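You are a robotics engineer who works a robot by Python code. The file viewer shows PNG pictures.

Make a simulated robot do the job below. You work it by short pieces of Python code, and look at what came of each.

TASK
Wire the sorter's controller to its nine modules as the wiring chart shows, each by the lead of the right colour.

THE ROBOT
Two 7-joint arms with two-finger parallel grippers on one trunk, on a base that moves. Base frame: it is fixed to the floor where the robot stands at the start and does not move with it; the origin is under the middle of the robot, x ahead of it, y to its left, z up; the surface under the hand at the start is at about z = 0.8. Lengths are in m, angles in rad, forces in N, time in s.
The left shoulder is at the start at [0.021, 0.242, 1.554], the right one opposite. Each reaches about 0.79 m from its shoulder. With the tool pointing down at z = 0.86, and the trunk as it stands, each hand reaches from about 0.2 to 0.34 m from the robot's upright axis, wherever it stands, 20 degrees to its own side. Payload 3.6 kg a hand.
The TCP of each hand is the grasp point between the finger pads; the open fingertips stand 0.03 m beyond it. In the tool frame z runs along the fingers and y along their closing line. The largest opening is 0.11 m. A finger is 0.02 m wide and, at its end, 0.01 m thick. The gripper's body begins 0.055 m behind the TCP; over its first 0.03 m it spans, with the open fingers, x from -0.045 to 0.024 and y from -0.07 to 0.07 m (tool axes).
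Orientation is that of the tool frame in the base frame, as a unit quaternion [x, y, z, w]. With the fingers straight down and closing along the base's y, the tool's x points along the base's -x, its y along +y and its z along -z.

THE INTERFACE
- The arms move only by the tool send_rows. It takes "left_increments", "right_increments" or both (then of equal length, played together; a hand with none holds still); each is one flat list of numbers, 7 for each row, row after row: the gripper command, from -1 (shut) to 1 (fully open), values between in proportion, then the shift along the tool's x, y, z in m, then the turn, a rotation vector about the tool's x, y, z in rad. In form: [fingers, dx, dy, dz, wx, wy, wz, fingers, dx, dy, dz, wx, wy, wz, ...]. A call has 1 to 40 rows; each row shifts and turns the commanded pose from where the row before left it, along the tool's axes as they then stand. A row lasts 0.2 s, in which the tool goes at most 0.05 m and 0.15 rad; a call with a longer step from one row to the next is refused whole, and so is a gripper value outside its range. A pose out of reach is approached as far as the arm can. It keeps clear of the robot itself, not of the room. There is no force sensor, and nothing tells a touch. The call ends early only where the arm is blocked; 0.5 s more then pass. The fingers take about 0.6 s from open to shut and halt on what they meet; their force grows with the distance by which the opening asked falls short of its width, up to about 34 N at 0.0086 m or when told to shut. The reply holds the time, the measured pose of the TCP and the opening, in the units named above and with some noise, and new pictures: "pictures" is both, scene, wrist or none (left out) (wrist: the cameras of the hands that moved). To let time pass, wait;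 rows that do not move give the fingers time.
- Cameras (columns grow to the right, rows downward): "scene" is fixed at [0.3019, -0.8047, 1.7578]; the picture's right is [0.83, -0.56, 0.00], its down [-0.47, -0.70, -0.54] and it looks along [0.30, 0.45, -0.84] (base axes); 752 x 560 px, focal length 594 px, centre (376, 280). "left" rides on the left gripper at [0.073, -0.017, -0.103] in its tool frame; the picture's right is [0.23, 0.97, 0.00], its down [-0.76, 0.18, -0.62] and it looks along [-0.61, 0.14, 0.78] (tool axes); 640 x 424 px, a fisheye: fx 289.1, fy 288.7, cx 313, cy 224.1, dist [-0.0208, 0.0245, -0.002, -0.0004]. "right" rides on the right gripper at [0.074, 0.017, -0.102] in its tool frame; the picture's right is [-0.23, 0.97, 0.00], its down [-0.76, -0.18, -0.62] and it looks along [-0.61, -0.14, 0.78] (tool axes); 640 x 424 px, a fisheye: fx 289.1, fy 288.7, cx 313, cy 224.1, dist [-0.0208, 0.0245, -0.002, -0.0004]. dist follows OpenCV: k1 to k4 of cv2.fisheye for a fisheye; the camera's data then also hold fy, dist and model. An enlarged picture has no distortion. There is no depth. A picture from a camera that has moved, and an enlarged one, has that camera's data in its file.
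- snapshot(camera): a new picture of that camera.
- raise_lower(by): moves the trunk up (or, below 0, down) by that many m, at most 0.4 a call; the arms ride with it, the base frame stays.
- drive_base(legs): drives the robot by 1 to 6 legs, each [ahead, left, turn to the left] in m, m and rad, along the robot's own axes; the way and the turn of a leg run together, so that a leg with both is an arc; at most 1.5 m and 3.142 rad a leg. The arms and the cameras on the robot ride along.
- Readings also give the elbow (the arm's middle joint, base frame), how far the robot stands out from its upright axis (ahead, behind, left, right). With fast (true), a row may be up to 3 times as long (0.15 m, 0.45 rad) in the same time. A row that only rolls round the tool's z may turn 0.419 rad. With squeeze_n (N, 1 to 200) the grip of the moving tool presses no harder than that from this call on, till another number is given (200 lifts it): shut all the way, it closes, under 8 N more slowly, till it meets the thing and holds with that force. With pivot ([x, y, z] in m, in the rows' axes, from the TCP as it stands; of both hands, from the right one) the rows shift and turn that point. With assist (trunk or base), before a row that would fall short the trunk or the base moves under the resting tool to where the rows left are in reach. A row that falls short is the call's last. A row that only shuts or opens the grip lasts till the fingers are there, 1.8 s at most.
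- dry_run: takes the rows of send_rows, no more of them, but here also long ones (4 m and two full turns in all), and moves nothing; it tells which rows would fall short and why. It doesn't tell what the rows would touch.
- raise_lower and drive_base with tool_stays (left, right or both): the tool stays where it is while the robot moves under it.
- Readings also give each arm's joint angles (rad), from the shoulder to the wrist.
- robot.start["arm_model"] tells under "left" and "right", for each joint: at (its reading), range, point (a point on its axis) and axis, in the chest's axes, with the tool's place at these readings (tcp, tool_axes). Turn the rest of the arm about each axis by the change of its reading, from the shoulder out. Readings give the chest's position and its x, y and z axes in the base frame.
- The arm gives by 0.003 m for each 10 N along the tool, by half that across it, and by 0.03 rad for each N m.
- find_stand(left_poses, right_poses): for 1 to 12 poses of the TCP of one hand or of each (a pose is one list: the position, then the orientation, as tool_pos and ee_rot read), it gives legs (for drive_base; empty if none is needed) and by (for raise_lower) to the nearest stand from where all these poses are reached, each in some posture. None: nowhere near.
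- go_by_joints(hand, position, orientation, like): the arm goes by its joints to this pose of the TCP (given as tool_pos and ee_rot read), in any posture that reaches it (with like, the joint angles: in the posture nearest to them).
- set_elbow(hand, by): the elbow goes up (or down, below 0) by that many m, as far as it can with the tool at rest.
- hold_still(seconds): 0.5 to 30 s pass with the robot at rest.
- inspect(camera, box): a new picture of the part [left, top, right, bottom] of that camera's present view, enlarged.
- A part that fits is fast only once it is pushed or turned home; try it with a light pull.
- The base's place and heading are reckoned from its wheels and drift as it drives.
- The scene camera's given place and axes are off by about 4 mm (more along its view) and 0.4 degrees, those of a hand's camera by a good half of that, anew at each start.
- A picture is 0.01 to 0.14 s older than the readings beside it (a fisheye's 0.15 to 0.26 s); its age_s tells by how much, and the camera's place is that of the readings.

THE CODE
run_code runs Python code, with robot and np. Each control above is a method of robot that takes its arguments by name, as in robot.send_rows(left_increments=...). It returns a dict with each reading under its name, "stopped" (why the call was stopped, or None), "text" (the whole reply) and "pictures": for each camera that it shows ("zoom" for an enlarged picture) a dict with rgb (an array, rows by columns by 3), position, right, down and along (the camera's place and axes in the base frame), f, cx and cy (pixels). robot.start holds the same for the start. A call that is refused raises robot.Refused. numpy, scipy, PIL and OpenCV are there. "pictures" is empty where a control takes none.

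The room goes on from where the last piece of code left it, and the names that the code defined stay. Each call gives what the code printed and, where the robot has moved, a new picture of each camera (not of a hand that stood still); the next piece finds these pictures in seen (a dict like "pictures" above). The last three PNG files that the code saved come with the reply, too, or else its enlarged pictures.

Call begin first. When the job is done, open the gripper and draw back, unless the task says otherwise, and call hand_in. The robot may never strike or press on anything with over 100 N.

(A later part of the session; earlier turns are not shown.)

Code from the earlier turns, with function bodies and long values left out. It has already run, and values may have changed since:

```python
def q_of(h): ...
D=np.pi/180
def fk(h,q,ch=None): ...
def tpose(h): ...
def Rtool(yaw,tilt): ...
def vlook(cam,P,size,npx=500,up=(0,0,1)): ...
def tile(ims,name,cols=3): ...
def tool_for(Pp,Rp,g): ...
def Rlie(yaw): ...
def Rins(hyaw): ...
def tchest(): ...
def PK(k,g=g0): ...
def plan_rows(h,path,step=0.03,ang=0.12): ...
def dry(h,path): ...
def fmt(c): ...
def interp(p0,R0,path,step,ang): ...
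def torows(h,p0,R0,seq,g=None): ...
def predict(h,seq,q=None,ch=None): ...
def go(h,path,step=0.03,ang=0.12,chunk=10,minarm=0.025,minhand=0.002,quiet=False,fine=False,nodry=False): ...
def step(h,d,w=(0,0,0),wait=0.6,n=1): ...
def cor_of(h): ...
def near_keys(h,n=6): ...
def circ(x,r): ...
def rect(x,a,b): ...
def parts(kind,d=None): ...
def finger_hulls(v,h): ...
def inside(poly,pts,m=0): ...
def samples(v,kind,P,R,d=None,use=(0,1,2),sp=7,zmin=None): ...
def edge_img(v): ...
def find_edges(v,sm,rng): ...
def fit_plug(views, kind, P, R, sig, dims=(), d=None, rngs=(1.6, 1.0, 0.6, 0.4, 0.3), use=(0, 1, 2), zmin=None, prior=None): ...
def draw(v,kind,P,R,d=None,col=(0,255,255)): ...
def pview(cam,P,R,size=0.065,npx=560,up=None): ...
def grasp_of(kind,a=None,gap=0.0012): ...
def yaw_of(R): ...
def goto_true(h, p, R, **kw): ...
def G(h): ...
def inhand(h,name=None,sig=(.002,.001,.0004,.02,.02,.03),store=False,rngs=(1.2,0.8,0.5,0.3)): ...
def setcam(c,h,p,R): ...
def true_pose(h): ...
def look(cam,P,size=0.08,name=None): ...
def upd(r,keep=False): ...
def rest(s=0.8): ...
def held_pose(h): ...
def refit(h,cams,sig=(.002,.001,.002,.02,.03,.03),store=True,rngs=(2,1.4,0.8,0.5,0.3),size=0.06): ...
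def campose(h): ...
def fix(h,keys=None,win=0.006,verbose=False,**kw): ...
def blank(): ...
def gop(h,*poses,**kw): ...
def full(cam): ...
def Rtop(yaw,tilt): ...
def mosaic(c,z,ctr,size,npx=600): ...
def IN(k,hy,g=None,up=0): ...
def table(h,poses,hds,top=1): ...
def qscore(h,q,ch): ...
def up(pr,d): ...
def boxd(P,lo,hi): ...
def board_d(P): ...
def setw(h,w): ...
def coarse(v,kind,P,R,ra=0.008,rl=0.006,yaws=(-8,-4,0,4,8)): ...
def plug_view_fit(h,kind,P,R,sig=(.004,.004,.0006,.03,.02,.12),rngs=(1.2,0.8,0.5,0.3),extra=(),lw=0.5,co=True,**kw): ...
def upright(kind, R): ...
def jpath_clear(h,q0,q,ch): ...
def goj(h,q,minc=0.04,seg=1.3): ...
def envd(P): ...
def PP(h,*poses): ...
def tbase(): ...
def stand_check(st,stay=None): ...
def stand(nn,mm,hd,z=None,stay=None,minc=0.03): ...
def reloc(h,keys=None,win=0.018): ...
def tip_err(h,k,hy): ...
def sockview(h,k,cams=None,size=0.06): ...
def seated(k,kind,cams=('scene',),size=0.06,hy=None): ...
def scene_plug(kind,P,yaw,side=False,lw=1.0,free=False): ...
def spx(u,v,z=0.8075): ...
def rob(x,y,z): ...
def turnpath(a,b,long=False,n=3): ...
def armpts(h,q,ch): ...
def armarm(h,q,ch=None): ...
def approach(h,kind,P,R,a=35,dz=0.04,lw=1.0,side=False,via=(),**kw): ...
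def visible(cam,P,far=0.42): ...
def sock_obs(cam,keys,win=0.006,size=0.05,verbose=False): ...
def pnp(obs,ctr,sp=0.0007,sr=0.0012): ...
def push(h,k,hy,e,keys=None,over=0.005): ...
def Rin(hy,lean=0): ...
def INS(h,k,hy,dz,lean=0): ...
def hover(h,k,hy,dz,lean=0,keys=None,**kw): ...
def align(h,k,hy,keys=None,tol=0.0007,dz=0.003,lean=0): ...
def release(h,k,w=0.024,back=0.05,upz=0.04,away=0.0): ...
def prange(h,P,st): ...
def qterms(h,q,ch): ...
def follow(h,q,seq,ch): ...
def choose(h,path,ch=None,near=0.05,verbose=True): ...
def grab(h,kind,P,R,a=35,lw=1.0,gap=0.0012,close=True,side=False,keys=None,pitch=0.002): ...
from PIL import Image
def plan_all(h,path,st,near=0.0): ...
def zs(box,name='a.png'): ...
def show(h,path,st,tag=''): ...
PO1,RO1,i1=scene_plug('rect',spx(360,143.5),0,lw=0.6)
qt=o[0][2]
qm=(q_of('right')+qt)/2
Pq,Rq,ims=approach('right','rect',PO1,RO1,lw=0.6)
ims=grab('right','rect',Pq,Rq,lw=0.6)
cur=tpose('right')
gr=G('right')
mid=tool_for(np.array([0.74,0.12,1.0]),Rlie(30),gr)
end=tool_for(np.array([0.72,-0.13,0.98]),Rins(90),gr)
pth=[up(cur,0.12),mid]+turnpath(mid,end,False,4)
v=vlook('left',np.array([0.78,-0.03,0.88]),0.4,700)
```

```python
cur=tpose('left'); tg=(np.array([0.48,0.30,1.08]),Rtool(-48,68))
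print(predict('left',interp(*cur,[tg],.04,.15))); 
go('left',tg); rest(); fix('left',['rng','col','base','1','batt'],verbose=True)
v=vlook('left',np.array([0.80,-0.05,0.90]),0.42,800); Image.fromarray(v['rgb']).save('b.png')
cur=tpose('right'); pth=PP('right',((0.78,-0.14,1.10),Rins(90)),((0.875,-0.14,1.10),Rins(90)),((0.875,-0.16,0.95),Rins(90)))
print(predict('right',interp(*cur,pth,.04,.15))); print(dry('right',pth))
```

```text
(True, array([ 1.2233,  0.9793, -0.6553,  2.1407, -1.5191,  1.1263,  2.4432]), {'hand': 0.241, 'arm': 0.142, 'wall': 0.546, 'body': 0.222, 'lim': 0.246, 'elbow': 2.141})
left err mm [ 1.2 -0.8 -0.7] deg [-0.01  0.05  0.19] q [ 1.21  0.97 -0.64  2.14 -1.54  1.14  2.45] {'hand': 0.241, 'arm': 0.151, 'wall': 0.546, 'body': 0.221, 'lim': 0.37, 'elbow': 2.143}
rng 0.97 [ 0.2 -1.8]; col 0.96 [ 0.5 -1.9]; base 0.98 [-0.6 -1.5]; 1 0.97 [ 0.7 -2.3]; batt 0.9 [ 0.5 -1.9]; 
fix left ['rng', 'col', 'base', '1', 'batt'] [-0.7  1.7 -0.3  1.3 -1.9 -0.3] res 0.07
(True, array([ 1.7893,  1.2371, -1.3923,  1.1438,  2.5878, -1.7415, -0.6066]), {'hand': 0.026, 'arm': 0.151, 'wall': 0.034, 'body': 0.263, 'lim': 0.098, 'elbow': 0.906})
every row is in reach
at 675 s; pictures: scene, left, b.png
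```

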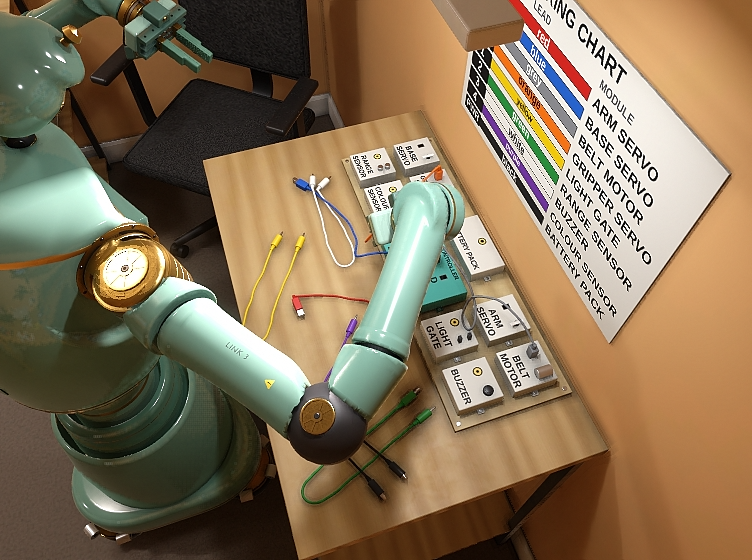

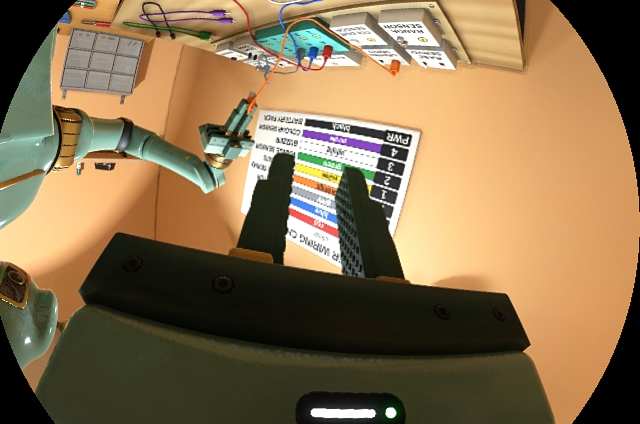

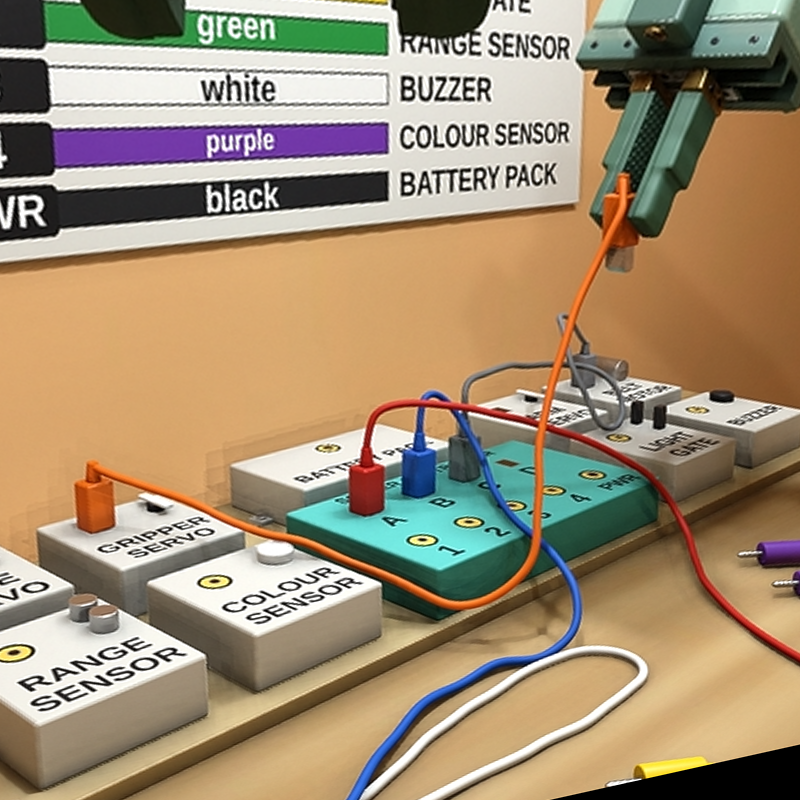

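```python
def lv(P=(0.80,-0.05,0.92),size=0.42,name='b.png',cam='left',npx=800):
    v=vlook(cam,np.array(P),size,npx); Image.fromarray(v['rgb']).save(name); return v
gop('right',((0.76,-0.15,1.11),Rins(90))); rest(0.5); lv(name='a.png')
gop('right',((0.87,-0.17,1.11),Rins(90))); rest(); lv(name='b.png');
```

```text
right err mm [ 1.1  0.2 -0.1] deg [-0.08  0.17  0.12] q [ 2.16  1.38 -1.34  1.57  2.8  -2.1   0.04] {'hand': 0.139, 'arm': 0.139, 'wall': 0.148, 'body': 0.276, 'lim': 0.061, 'elbow': 1.566}
right err mm [ 0.8 -1.1  2.4] deg [ 0.22 -0.11 -0.23] q [ 2.14  1.07 -1.33  0.86  2.79 -2.31 -0.21] {'hand': 0.031, 'arm': 0.138, 'wall': 0.039, 'body': 0.265, 'lim': 0.075, 'elbow': 0.862}
at 680 s; pictures: scene, right, a.png, b.png
```

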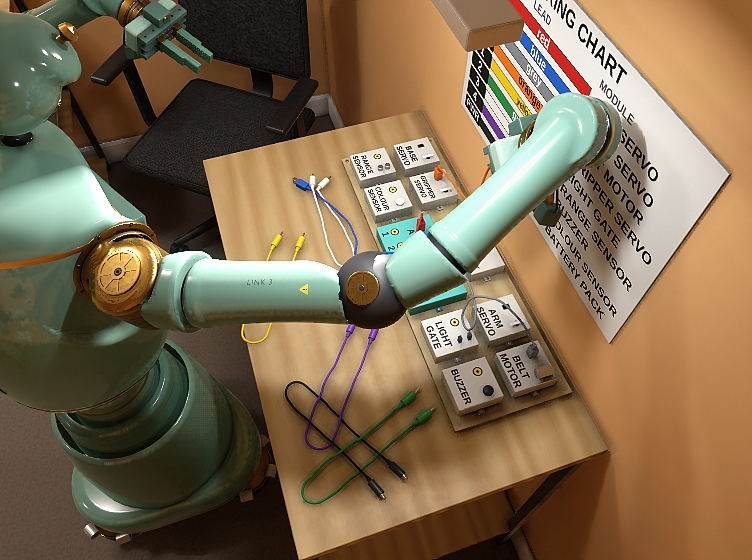

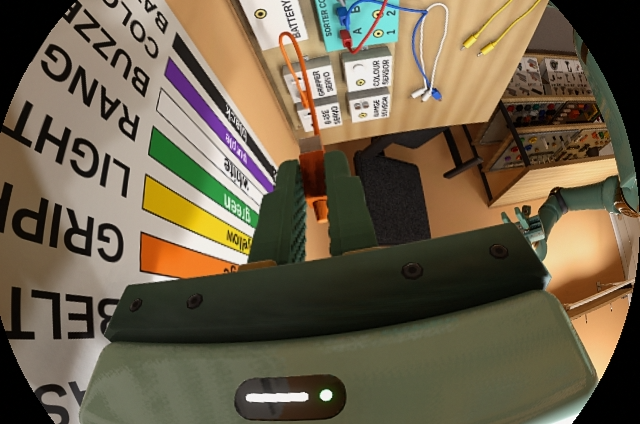

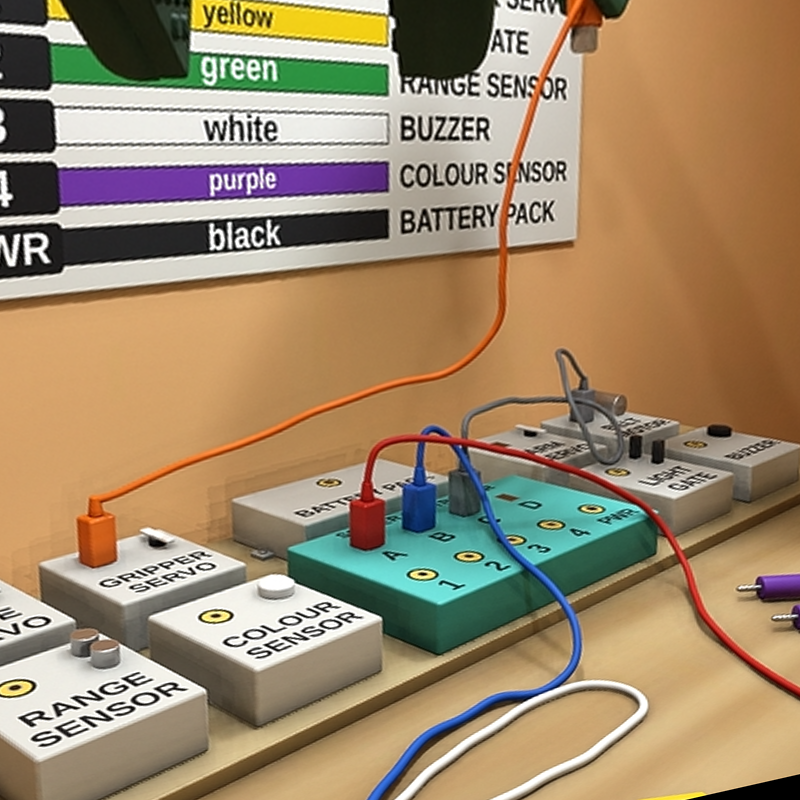

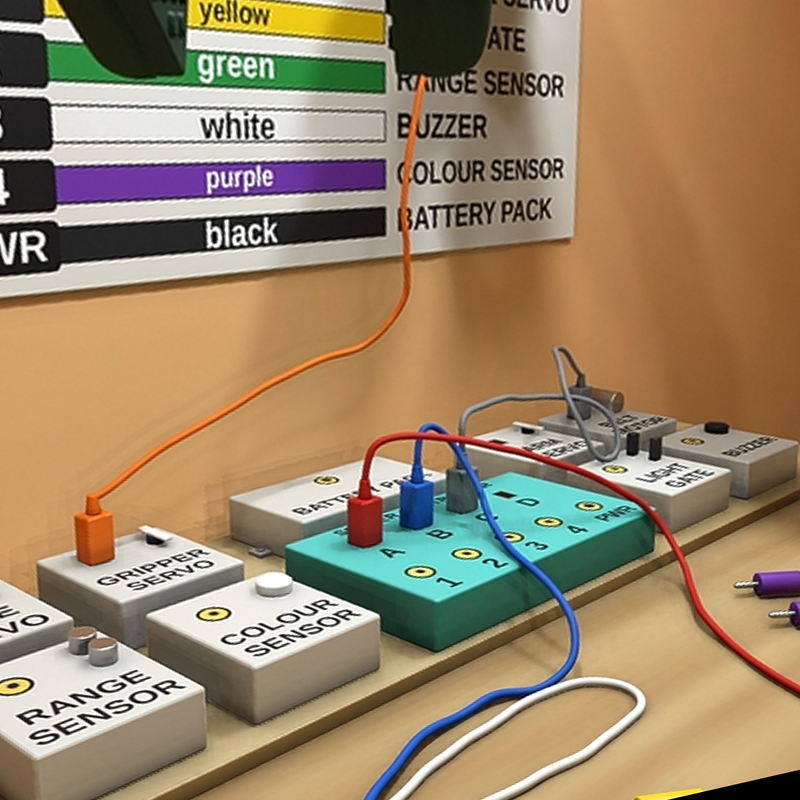

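```python
gop('right',((0.875,-0.17,1.02),Rins(90)),((0.87,-0.17,0.955),Rins(90)),step=0.02); rest(); lv(name='b.png');
a=vlook('right',np.array([0.85,-0.12,0.86]),0.25,700); Image.fromarray(a['rgb']).save('a.png')
```

```text
right err mm [-0.6  1.1 -0.7] deg [ 0.08 -0.41  0.1 ] q [ 1.77  1.27 -1.35  1.18  2.59 -1.76 -0.6 ] {'hand': 0.032, 'arm': 0.224, 'wall': 0.041, 'body': 0.273, 'lim': 0.275, 'elbow': 1.175}
at 684 s; pictures: scene, right, b.png, a.png
```

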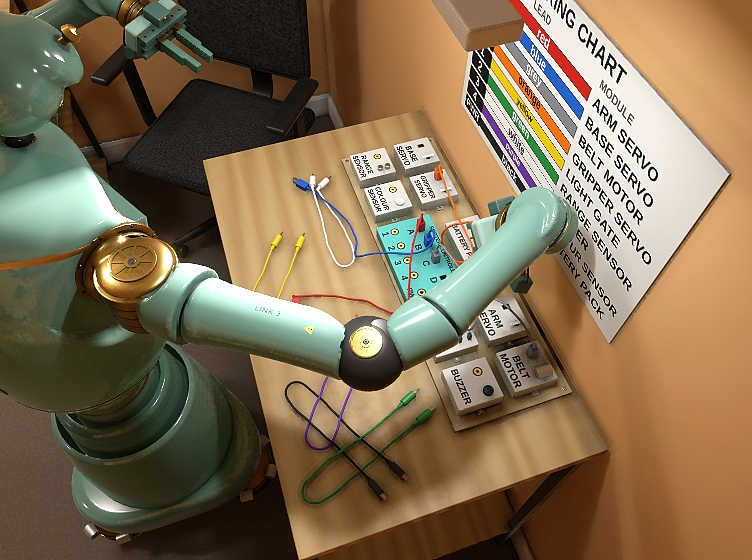

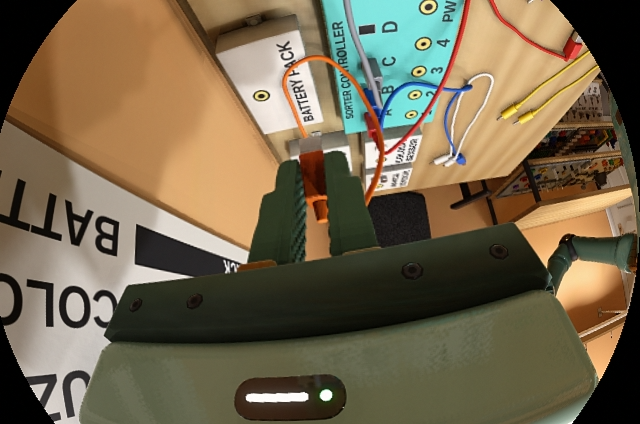

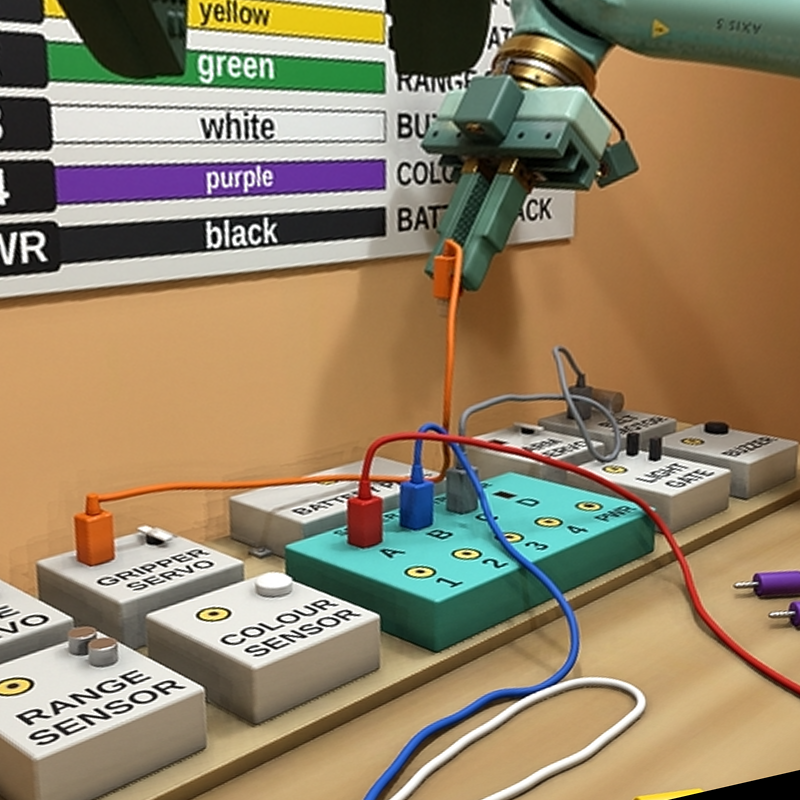

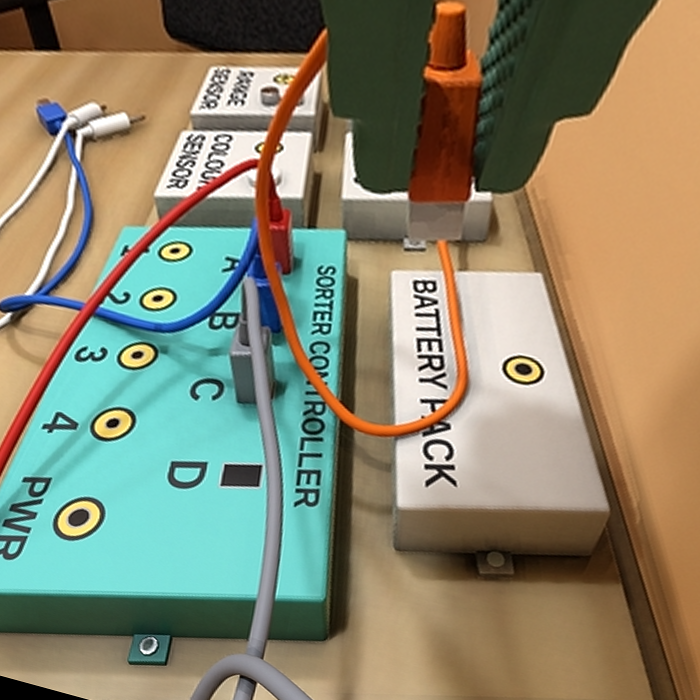

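```python
gop('right',((0.808,-0.165,0.945),Rins(90)),((0.808,-0.162,0.915),Rins(90)),step=0.015); rest()
fix('right',['4','PWR','D','batt','1'],verbose=True); fix('left',['rng','col','base','1','2','PWR'])
o=refit('right',['right','left'],sig=(0.002,0.001,0.002,0.02,0.01,0.03),store=False)
tile(o,'a.png',cols=2); lv(P=(0.82,-0.14,0.89),size=0.25,name='b.png');
```

```text
right err mm [ 0.4 -1.3 -0.8] deg [ 0.03 -0.05  0.05] q [ 1.64  1.46 -1.37  1.55  2.5  -1.5  -0.6 ] {'hand': 0.094, 'arm': 0.199, 'wall': 0.102, 'body': 0.277, 'lim': 0.359, 'elbow': 1.553}
4 0.96 [ 0.6 -3.1]; PWR 0.97 [ 0.6 -2.8]; D 0.99 [ 0.4 -2.8]; batt 0.95 [-0.1 -3. ]; 1 0.55 [ 0.7 -3.9]; 
fix right ['4', 'PWR', 'D', 'batt'] [-0.4  2.1  0.7  0.6  0.9 -0.1] res 0.05
fix left ['rng', 'col', 'base', '1', '2', 'PWR'] [ 0.   1.4 -0.8 -0.5  1.   0.3] res 0.07
refit: shift mm [-0.56 -0.1   0.61] turn deg [-0.3 -0.4  0.3] res 0.029 in tool [ 0.0044 -0.0005  0.0377]
at 686 s; pictures: scene, right, a.png, b.png
```

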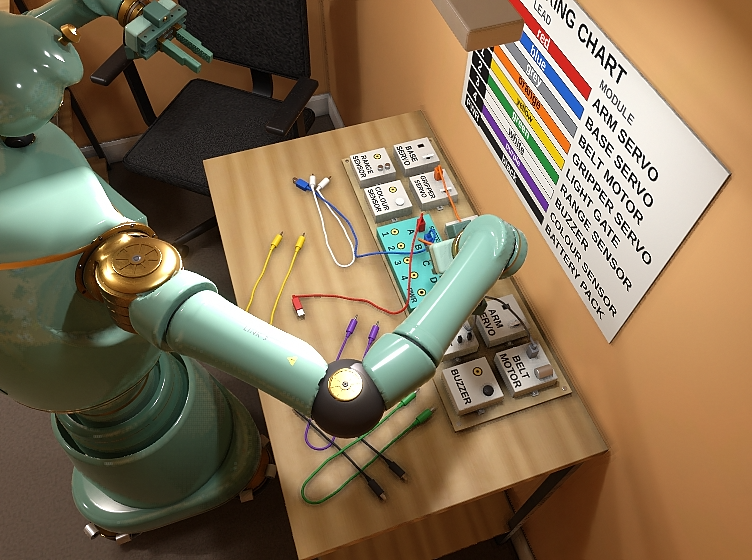

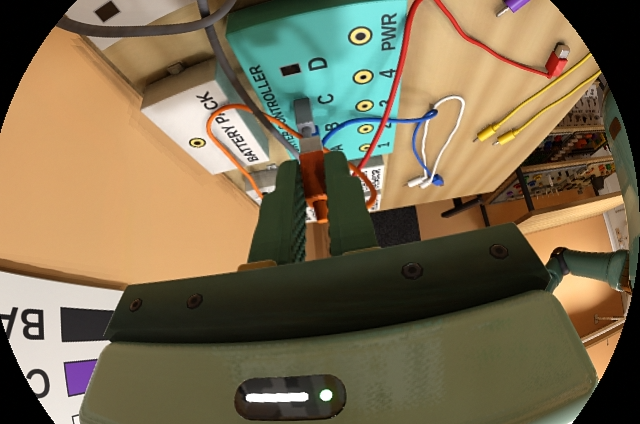

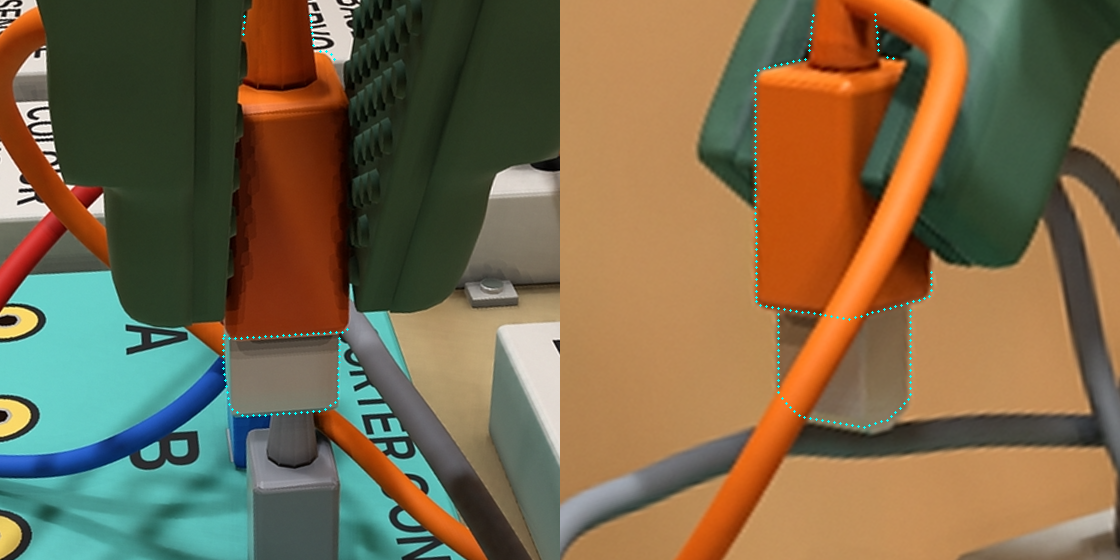

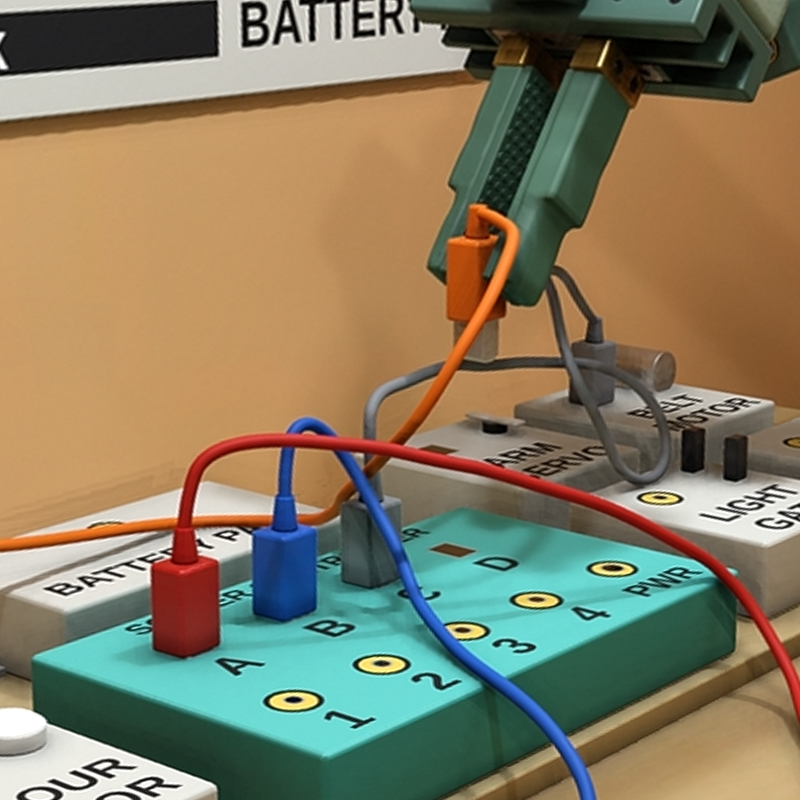

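```python
o=refit('right',['right','left'],sig=(0.002,0.001,0.002,0.02,0.01,0.03),store=True)
KD=['4','PWR','D','batt','3']
tp=INS('right','D',90,0.025); goto_true('right',tp[0]+[-0.006,0,0],tp[1],step=0.012); rest(0.5); fix('right',KD)
hover('right','D',90,0.010,keys=KD,step=0.008)
fix('left',['rng','col','base','1','2','PWR'])
ims=sockview('right','D',['right','left'])
tile(ims,'a.png',cols=2); lv(P=(0.82,-0.14,0.87),size=0.25,name='b.png');
```

```text
refit: shift mm [-0.56 -0.11  0.61] turn deg [-0.3 -0.4  0.3] res 0.027 in tool [ 0.0044 -0.0005  0.0377]
right err mm [-0.4  1.5 -0.4] deg [-0.18  0.28 -0.43] q [ 1.55  1.45 -1.4   1.54  2.47 -1.37 -0.7 ] {'hand': 0.078, 'arm': 0.158, 'wall': 0.101, 'body': 0.277, 'lim': 0.394, 'elbow': 1.545}
fix right ['4', 'PWR', 'D', 'batt', '3'] [-0.8 -0.1  0.3 -0.4  1.8 -0.4] res 0.02
fix right ['4', 'PWR', 'batt', '3'] [ 0.5  0.8 -0.1  0.1  0.1 -0.4] res 0.02
tip off socket mm [ 0.95  0.24 11.2 ] tilt/turn deg [ 0.1 -0.3  0.4]
fix left ['rng', 'col', 'base', '1', '2', 'PWR'] [ 0.   1.3 -0.7 -0.5  0.9  0.2] res 0.08
at 691 s; pictures: scene, right, a.png, b.png
```

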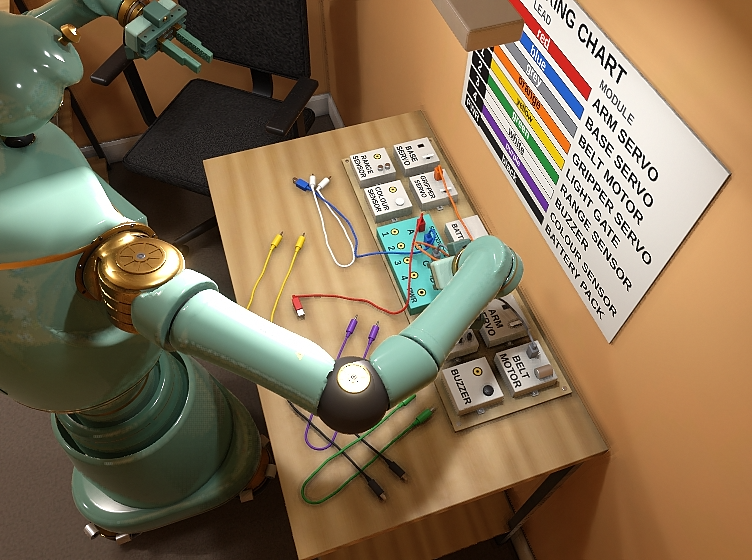

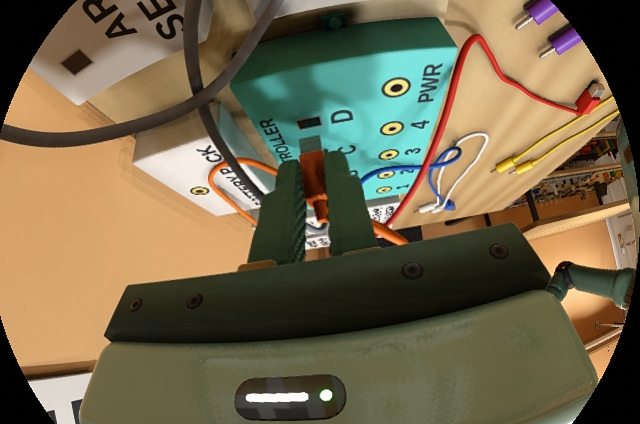

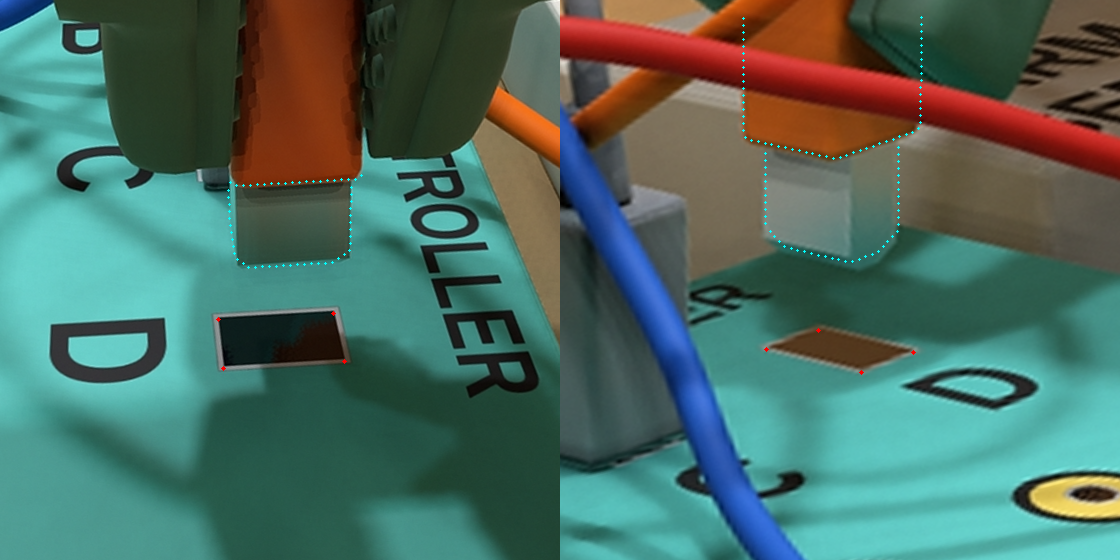

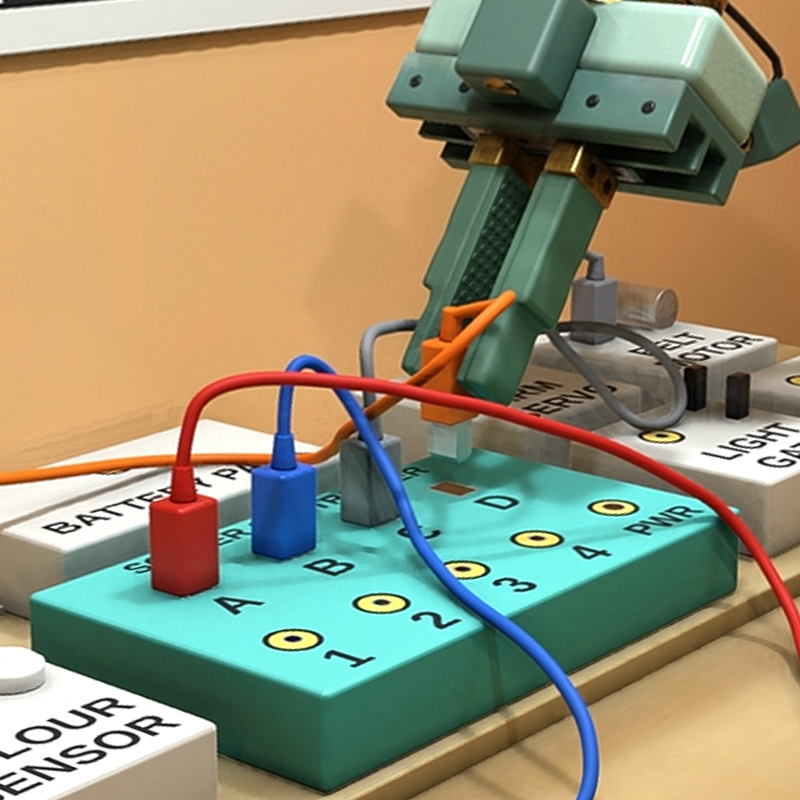

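```python
KD=['4','PWR','3','batt']
e=align('right','D',90,KD)
push('right','D',90,e,KD)
rest(0.5); fix('right',KD); tip_err('right','D',90)
fix('left',['rng','col','base','1','2','PWR'])
ims=sockview('right','D',['right','left'])
tile(ims,'a.png',cols=2); lv(P=(0.82,-0.14,0.87),size=0.25,name='b.png');
```

```text
fix right ['4', 'PWR', '3', 'batt'] [-0.3  0.5 -0.9 -0.2  0.  -0.5] res 0.03
tip off socket mm [-0.74 -0.94  2.69] tilt/turn deg [ 0.2  0.3 -0.1]
fix right ['4', 'PWR', '3', 'batt'] [-0.9 -0.1  0.5 -0.1  0.8 -1. ] res 0.03
tip off socket mm [0.61 0.29 3.12] tilt/turn deg [ 0.  -0.2 -0.1]
fix right ['4', 'PWR', '3', 'batt'] [ 1.3  0.5  0.7 -0.4  0.4 -1. ] res 0.02
  asked -4.5 tip off socket mm [ 0.18 -0.27 -2.72] tilt/turn deg [ 0.2 -0.1 -0.1]
fix right ['4', 'PWR', '3', 'batt'] [ 1.2  0.6  0.6  0.3  1.  -0.9] res 0.02
  asked -12.8 tip off socket mm [ 0.22 -0.36 -7.46] tilt/turn deg [ 0.4 -0.2 -0.2]
fix right ['4', 'PWR', '3', 'batt'] [ 0.8  0.4  0.4 -0.6  0.4 -1.1] res 0.02
  asked -17.8 tip off socket mm [  0.23  -0.22 -12.02] tilt/turn deg [ 0.5 -0.3 -0.2]
fix right ['4', 'PWR', '3', 'batt'] [-0.1  1.4  0.2  0.6  2.2 -0. ] res 0.03
  asked -19.8 tip off socket mm [  0.25  -0.23 -12.53] tilt/turn deg [ 0.6 -0.3 -0.2]
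fix right ['4', 'PWR', '3', 'batt'] [0.7 1.1 0.3 1.8 0.1 0.9] res 0.06
  asked -10.8 tip off socket mm [  0.24  -0.38 -12.42] tilt/turn deg [-0.4  0.  -0.1]
  after light pull: moved 0.11 mm
fix right ['4', 'PWR', '3', 'batt'] [-0.2  0.5  0.3 -0.2  1.1 -0.8] res 0.02
tip off socket mm [  0.24  -0.3  -12.47] tilt/turn deg [-0.1 -0.1 -0.1]
fix left ['rng', 'col', 'base', '1', '2', 'PWR'] [ 0.   1.3 -0.7 -0.4  0.8  0.3] res 0.08
at 702 s; pictures: scene, right, a.png, b.png
```

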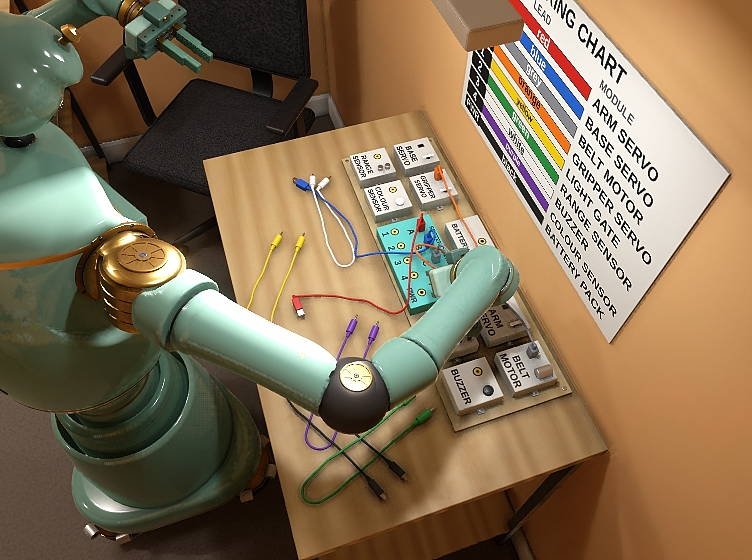

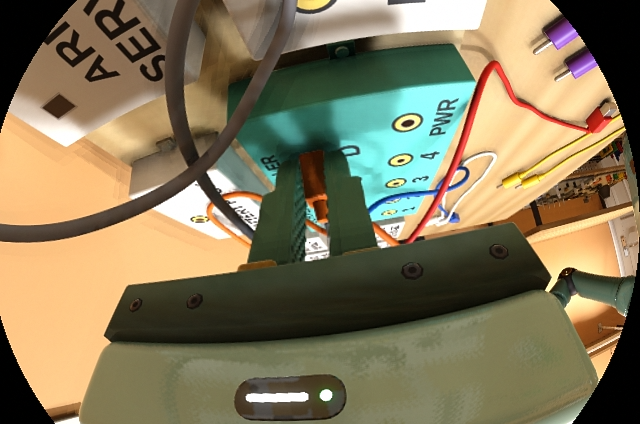

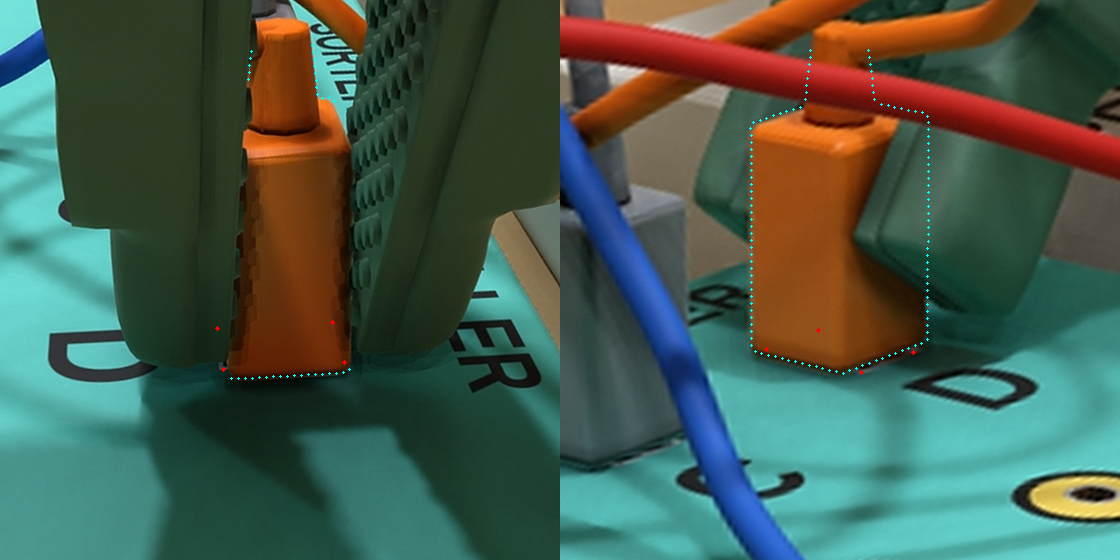

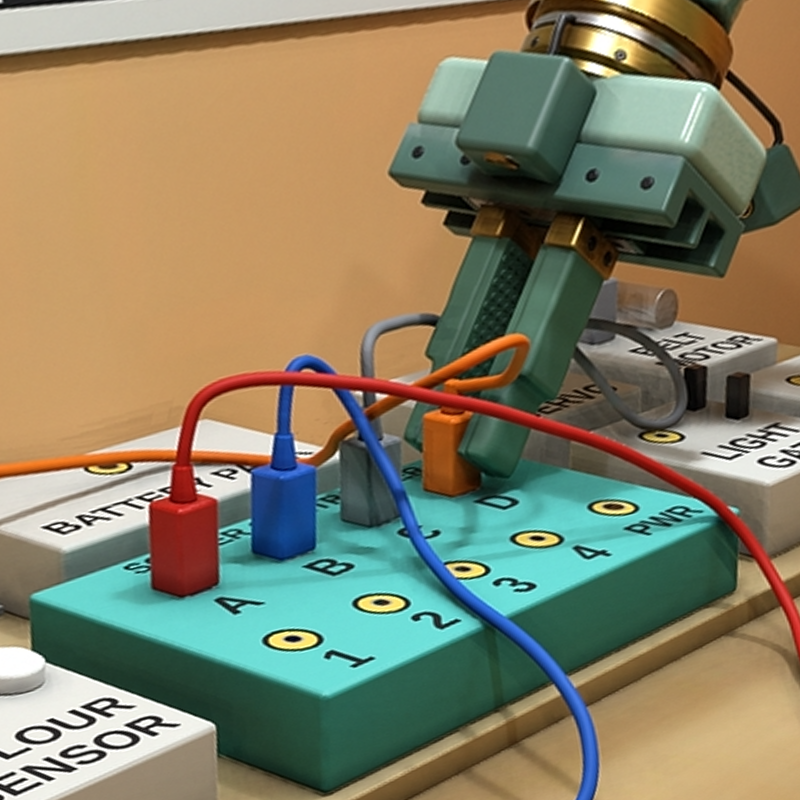

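```python
release('right','D')
fix('right',['4','PWR','3','batt'])
ims=seated('D','rect',('right','left'))
tile(ims,'a.png',cols=2); lv(P=(0.82,-0.14,0.87),size=0.3,name='b.png');
PB3,RB3,i=scene_plug('rect',np.array([0.62,0.185,0.8065]),124,lw=0.6,side=True); Image.fromarray(i).save('c.png')
```

```text
width 0.024 [ 0.8146 -0.2081  0.9513]
fix right ['4', 'PWR', '3', 'batt'] [-0.4  0.1  0.1 -0.4  0.3 -0.7] res 0.02
plug [0.6204 0.1855 0.8064] yaw 125.3 pitch -1.3 roll 88.1 res 0.025
at 706 s; pictures: scene, right, a.png, b.png, c.png
```

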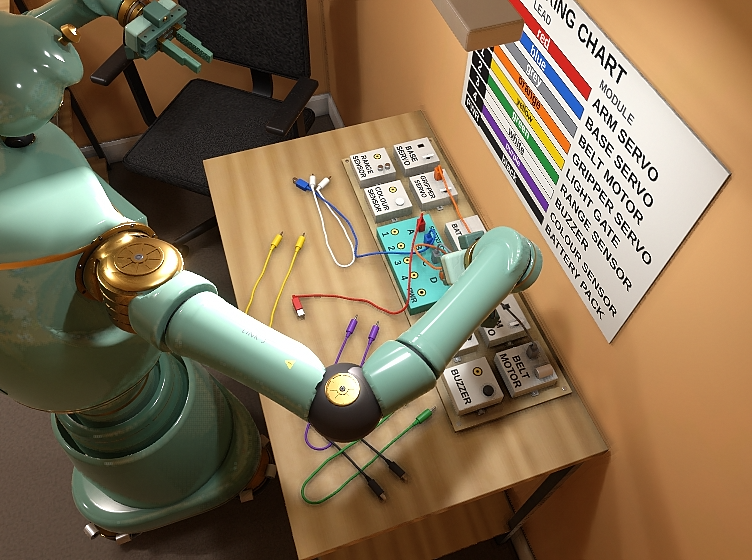

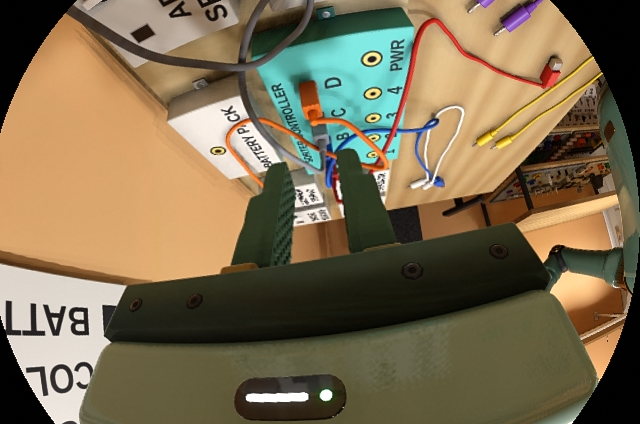

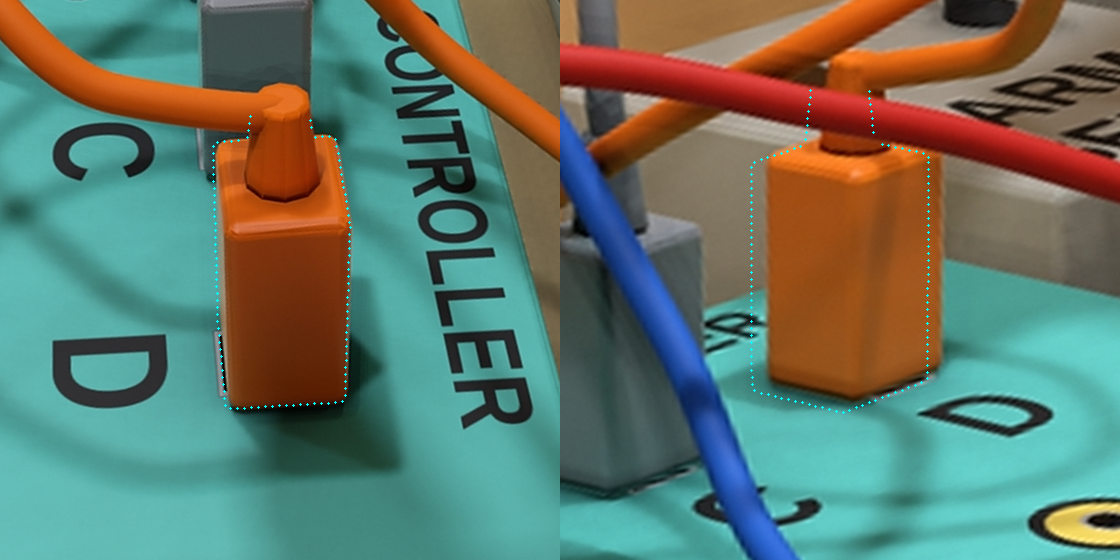

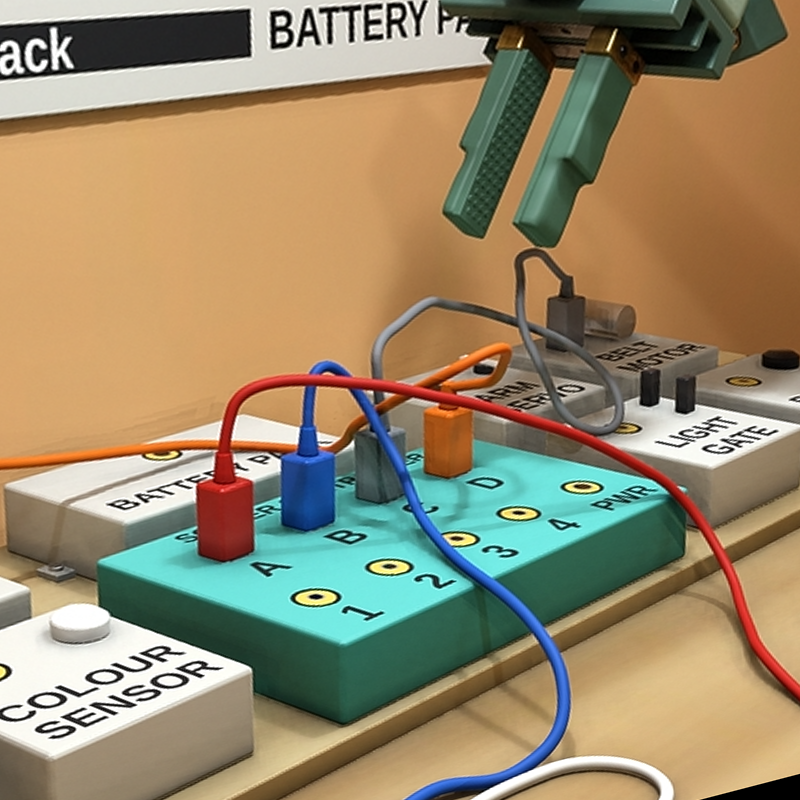

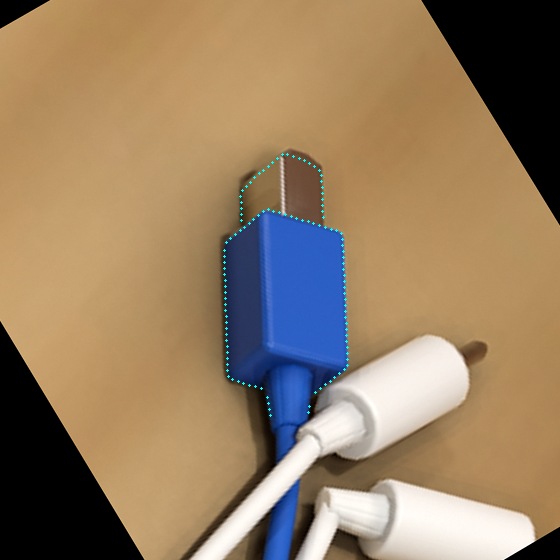

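```python
hds=[0,15,30,45]
for a in (35,42):
    ga=grasp_of('rect',a*D,0.0022)
    pkb=tool_for(np.r_[PB3[:2],0.8065],Rlie(125),ga); insb=IN('base',0,ga)
    print(a,'pick'); table('right',[pkb,up(pkb,0.05)],hds)
    print('ins'); table('right',[insb,up(insb,0.05)],hds)
    print('both'); table('right',[pkb,up(pkb,0.05),insb],hds)
print('left ins'); table('left',[insb,up(insb,0.05)],[-30,-15,0,15])
```

```text
35 pick
   right [('+', [0.21, -0.08, 0.0, 1.06], 0.48), ('-', [0.21, -0.08, 0.0, 1.06], 0.48)]
   right [('+', [0.16, -0.16, 15.0, 1.06], 0.48), ('-', [0.16, -0.16, 15.0, 1.06], 0.48)]
   right [('+', [0.14, -0.24, 30.0, 1.06], 0.48), ('-', [0.14, -0.24, 30.0, 1.06], 0.48)]
   right [('+', [0.13, -0.32, 45.0, 1.06], 0.48), ('-', [0.13, -0.32, 45.0, 1.06], 0.48)]
ins
   right [('+', [0.21, 0.12, 0.0, 1.06], 1.33), ('-', [0.21, 0.12, 0.0, 1.06], 1.4)]
   right [('+', [0.15, 0.08, 15.0, 1.06], 1.61), ('-', [0.16, 0.12, 15.0, 1.06], 1.97)]
   right [('+', [0.1, 0.04, 30.0, 1.06], 1.64), ('-', [0.14, 0.04, 30.0, 1.06], 1.97)]
   right [('+', [0.05, 0.04, 45.0, 1.12], 1.62), ('-', [0.13, -0.08, 45.0, 1.06], 1.97)]
both
   right [('+', [0.21, 0.08, 0.0, 1.06], 0.48), ('-', [0.21, 0.08, 0.0, 1.06], 0.48)]
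   right [('+', [0.16, -0.0, 15.0, 1.06], 0.48), ('-', [0.16, -0.0, 15.0, 1.06], 0.48)]
   right [('+', [0.14, -0.08, 30.0, 1.06], 0.48), ('-', [0.14, -0.08, 30.0, 1.06], 0.48)]
   right [('+', [0.13, -0.16, 45.0, 1.06], 0.48), ('-', [0.13, -0.16, 45.0, 1.06], 0.48)]
42 pick
   right [('+', [0.21, -0.04, 0.0, 1.06], 0.83), ('-', [0.21, -0.04, 0.0, 1.06], 0.83)]
   right [('+', [0.16, -0.16, 15.0, 1.06], 0.83), ('-', [0.16, -0.16, 15.0, 1.06], 0.83)]
   right [('+', [0.14, -0.2, 30.0, 1.06], 0.83), ('-', [0.14, -0.2, 30.0, 1.06], 0.83)]
   right [('+', [0.13, -0.28, 45.0, 1.06], 0.83), ('-', [0.13, -0.28, 45.0, 1.06], 0.83)]
ins
   right [('+', [0.21, 0.12, 0.0, 1.06], 1.26), ('-', [0.21, 0.12, 0.0, 1.06], 1.56)]
   right [('+', [0.15, 0.04, 15.0, 1.06], 1.5), ('-', [0.16, 0.04, 15.0, 1.06], 1.71)]
   right [('+', [0.05, 0.08, 30.0, 1.06], 1.53), ('-', [0.14, -0.0, 30.0, 1.06], 1.71)]
   right [('+', [-0.0, 0.04, 45.0, 1.06], 1.51), ('-', [0.13, -0.12, 45.0, 1.06], 1.71)]
both
   right [('+', [0.21, 0.08, 0.0, 1.06], 0.83), ('-', [0.21, 0.08, 0.0, 1.06], 0.83)]
   right [('+', [0.16, -0.0, 15.0, 1.06], 0.83), ('-', [0.16, -0.0, 15.0, 1.06], 0.83)]
   right [('+', [0.14, -0.08, 30.0, 1.06], 0.83), ('-', [0.14, -0.08, 30.0, 1.06], 0.83)]
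   right [('+', [0.13, -0.16, 45.0, 1.06], 0.83), ('-', [0.13, -0.16, 45.0, 1.06], 0.83)]
left ins
   left [('+', [0.14, -0.32, -30.0, 1.06], 1.71), ('-', [0.14, -0.32, -30.0, 1.06], 1.71)]
   left [('+', [0.16, -0.32, -15.0, 1.06], 1.71), ('-', [0.16, -0.32, -15.0, 1.06], 1.71)]
   left [('+', [0.21, -0.32, 0.0, 1.12], 1.62), ('-', [0.21, -0.32, 0.0, 1.06], 1.71)]
   left [('+', [0.16, -0.0, 15.0, 1.06], 1.41), ('-', [0.16, -0.08, 15.0, 1.06], 1.69)]
at 706 s; pictures: none, as the robot has not moved
```

```python
ga=grasp_of('rect',41*D,0.0022)
pkb=tool_for(np.r_[PB3[:2],0.8065],Rlie(125),ga); insb=IN('base',0,ga)
mid=tool_for(np.array([0.66,0.22,0.93]),Rlie(115),ga); end=tool_for(np.array([0.82,0.19,0.93]),Rins(0),ga)
for st in [tuple(tbase()),(0.137,0.02,30,1.10),(0.137,0.08,30,1.10),(0.125,0.0,42,1.10)]:
  for long in (False,True):
    show('right',[up(pkb,0.06),pkb,up(pkb,0.06),mid]+turnpath(mid,end,long,4)+[up(insb,0.04),insb],st,long)
print(q_of('right'))
```

```text
(np.float64(0.13877410901754036), np.float64(-0.04249283467290786), np.float64(30.421639656422133), np.float64(1.1039)) False 25
    (1.09, 'arm', 0.06) [ 1.48  0.7  -1.4   1.57 -1.42  1.16 -1.34] [ 1.84  0.14 -2.12  0.86 -2.26  1.21 -1.96]
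    (1.09, 'arm', 0.06) [ 1.59  0.71 -1.57  1.57  2.45 -1.06  2.35] [ 1.79  0.17 -1.98  0.86  1.45 -1.28  1.84]
(np.float64(0.13877410901754036), np.float64(-0.04249283467290786), np.float64(30.421639656422133), np.float64(1.1039)) True 25
    (-0.42, 'arm', 0.5) [ 2.1   0.54 -2.35  1.57 -0.3   0.76 -1.85] [ 1.27  0.01 -0.57  0.86  2.58  1.66 -2.69]
    (-1, 'fail', 0.82) [ 1.82  0.68 -1.91  1.57  2.69 -0.89  2.13] [ 1.04 -0.37 -0.14  1.38  1.79  1.88  2.97]
(0.137, 0.02, 30, 1.1) False 22
    (1.09, 'arm', 0.06) [ 1.45  0.88 -1.37  1.72 -1.4   1.2  -1.39] [ 1.89  0.37 -2.07  1.18 -2.43  1.27 -1.89]
    (1.09, 'arm', 0.06) [ 1.59  0.89 -1.57  1.72  2.48 -1.09  2.31] [ 1.81  0.4  -1.92  1.18  1.35 -1.36  1.94]
(0.137, 0.02, 30, 1.1) True 22
    (0.09, 'lim', 0.54) [ 2.11  0.75 -2.32  1.72 -0.51  0.8  -1.79] [ 1.17  0.2  -0.62  1.18  2.63  1.81 -2.78]
    (-1, 'fail', 0.96) [ 1.88  0.85 -1.98  1.72  2.71 -0.91  2.07] [ 1.07 -0.37  0.34  1.23  1.94  1.56  2.97]
(0.137, 0.08, 30, 1.1) False 21
    (1.09, 'arm', 0.06) [ 1.58  1.07 -1.57  1.82 -1.23  1.14 -1.52] [ 1.97  0.54 -2.17  1.39 -2.45  1.22 -1.81]
    (1.09, 'arm', 0.06) [ 1.38  1.05 -1.31  1.82  2.45 -1.24  2.35] [ 1.63  0.63 -1.59  1.39  1.2  -1.54  1.9 ]
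(0.137, 0.08, 30, 1.1) True 21
    (0.09, 'lim', 0.64) [ 2.11  0.96 -2.29  1.82 -0.71  0.89 -1.76] [ 1.08  0.37 -0.6   1.39  2.68  1.88 -2.82]
    (-0.86, 'arm', 0.54) [ 1.96  1.02 -2.08  1.82  2.75 -0.95  1.99] [ 0.96 -0.2   0.2   1.39  2.07  1.7   2.92]
(0.125, 0.0, 42, 1.1) False 23
    (1.08, 'lim', 0.75) [ 1.57  1.19 -1.57  1.84 -1.21  1.03 -1.4 ] [ 1.97  0.66 -2.17  1.36 -2.47  1.29 -1.8 ]
    (1.09, 'arm', 0.06) [ 1.57  1.19 -1.57  1.84  2.48 -1.03  2.29] [ 1.78  0.73 -1.84  1.36  1.3  -1.46  2.02]
(0.125, 0.0, 42, 1.1) True 23
    (0.09, 'lim', 0.64) [ 2.21  1.06 -2.41  1.84 -0.66  0.78 -1.68] [ 1.06  0.48 -0.53  1.36  2.66  1.92 -2.77]
    (-0.93, 'arm', 0.54) [ 2.05  1.12 -2.18  1.84  2.72 -0.84  2.03] [ 1.02 -0.17  0.39  1.36  1.97  1.65  2.96]
[ 1.578  1.48  -1.297  1.477  2.552 -1.564 -0.648]
at 706 s; pictures: none, as the robot has not moved
```

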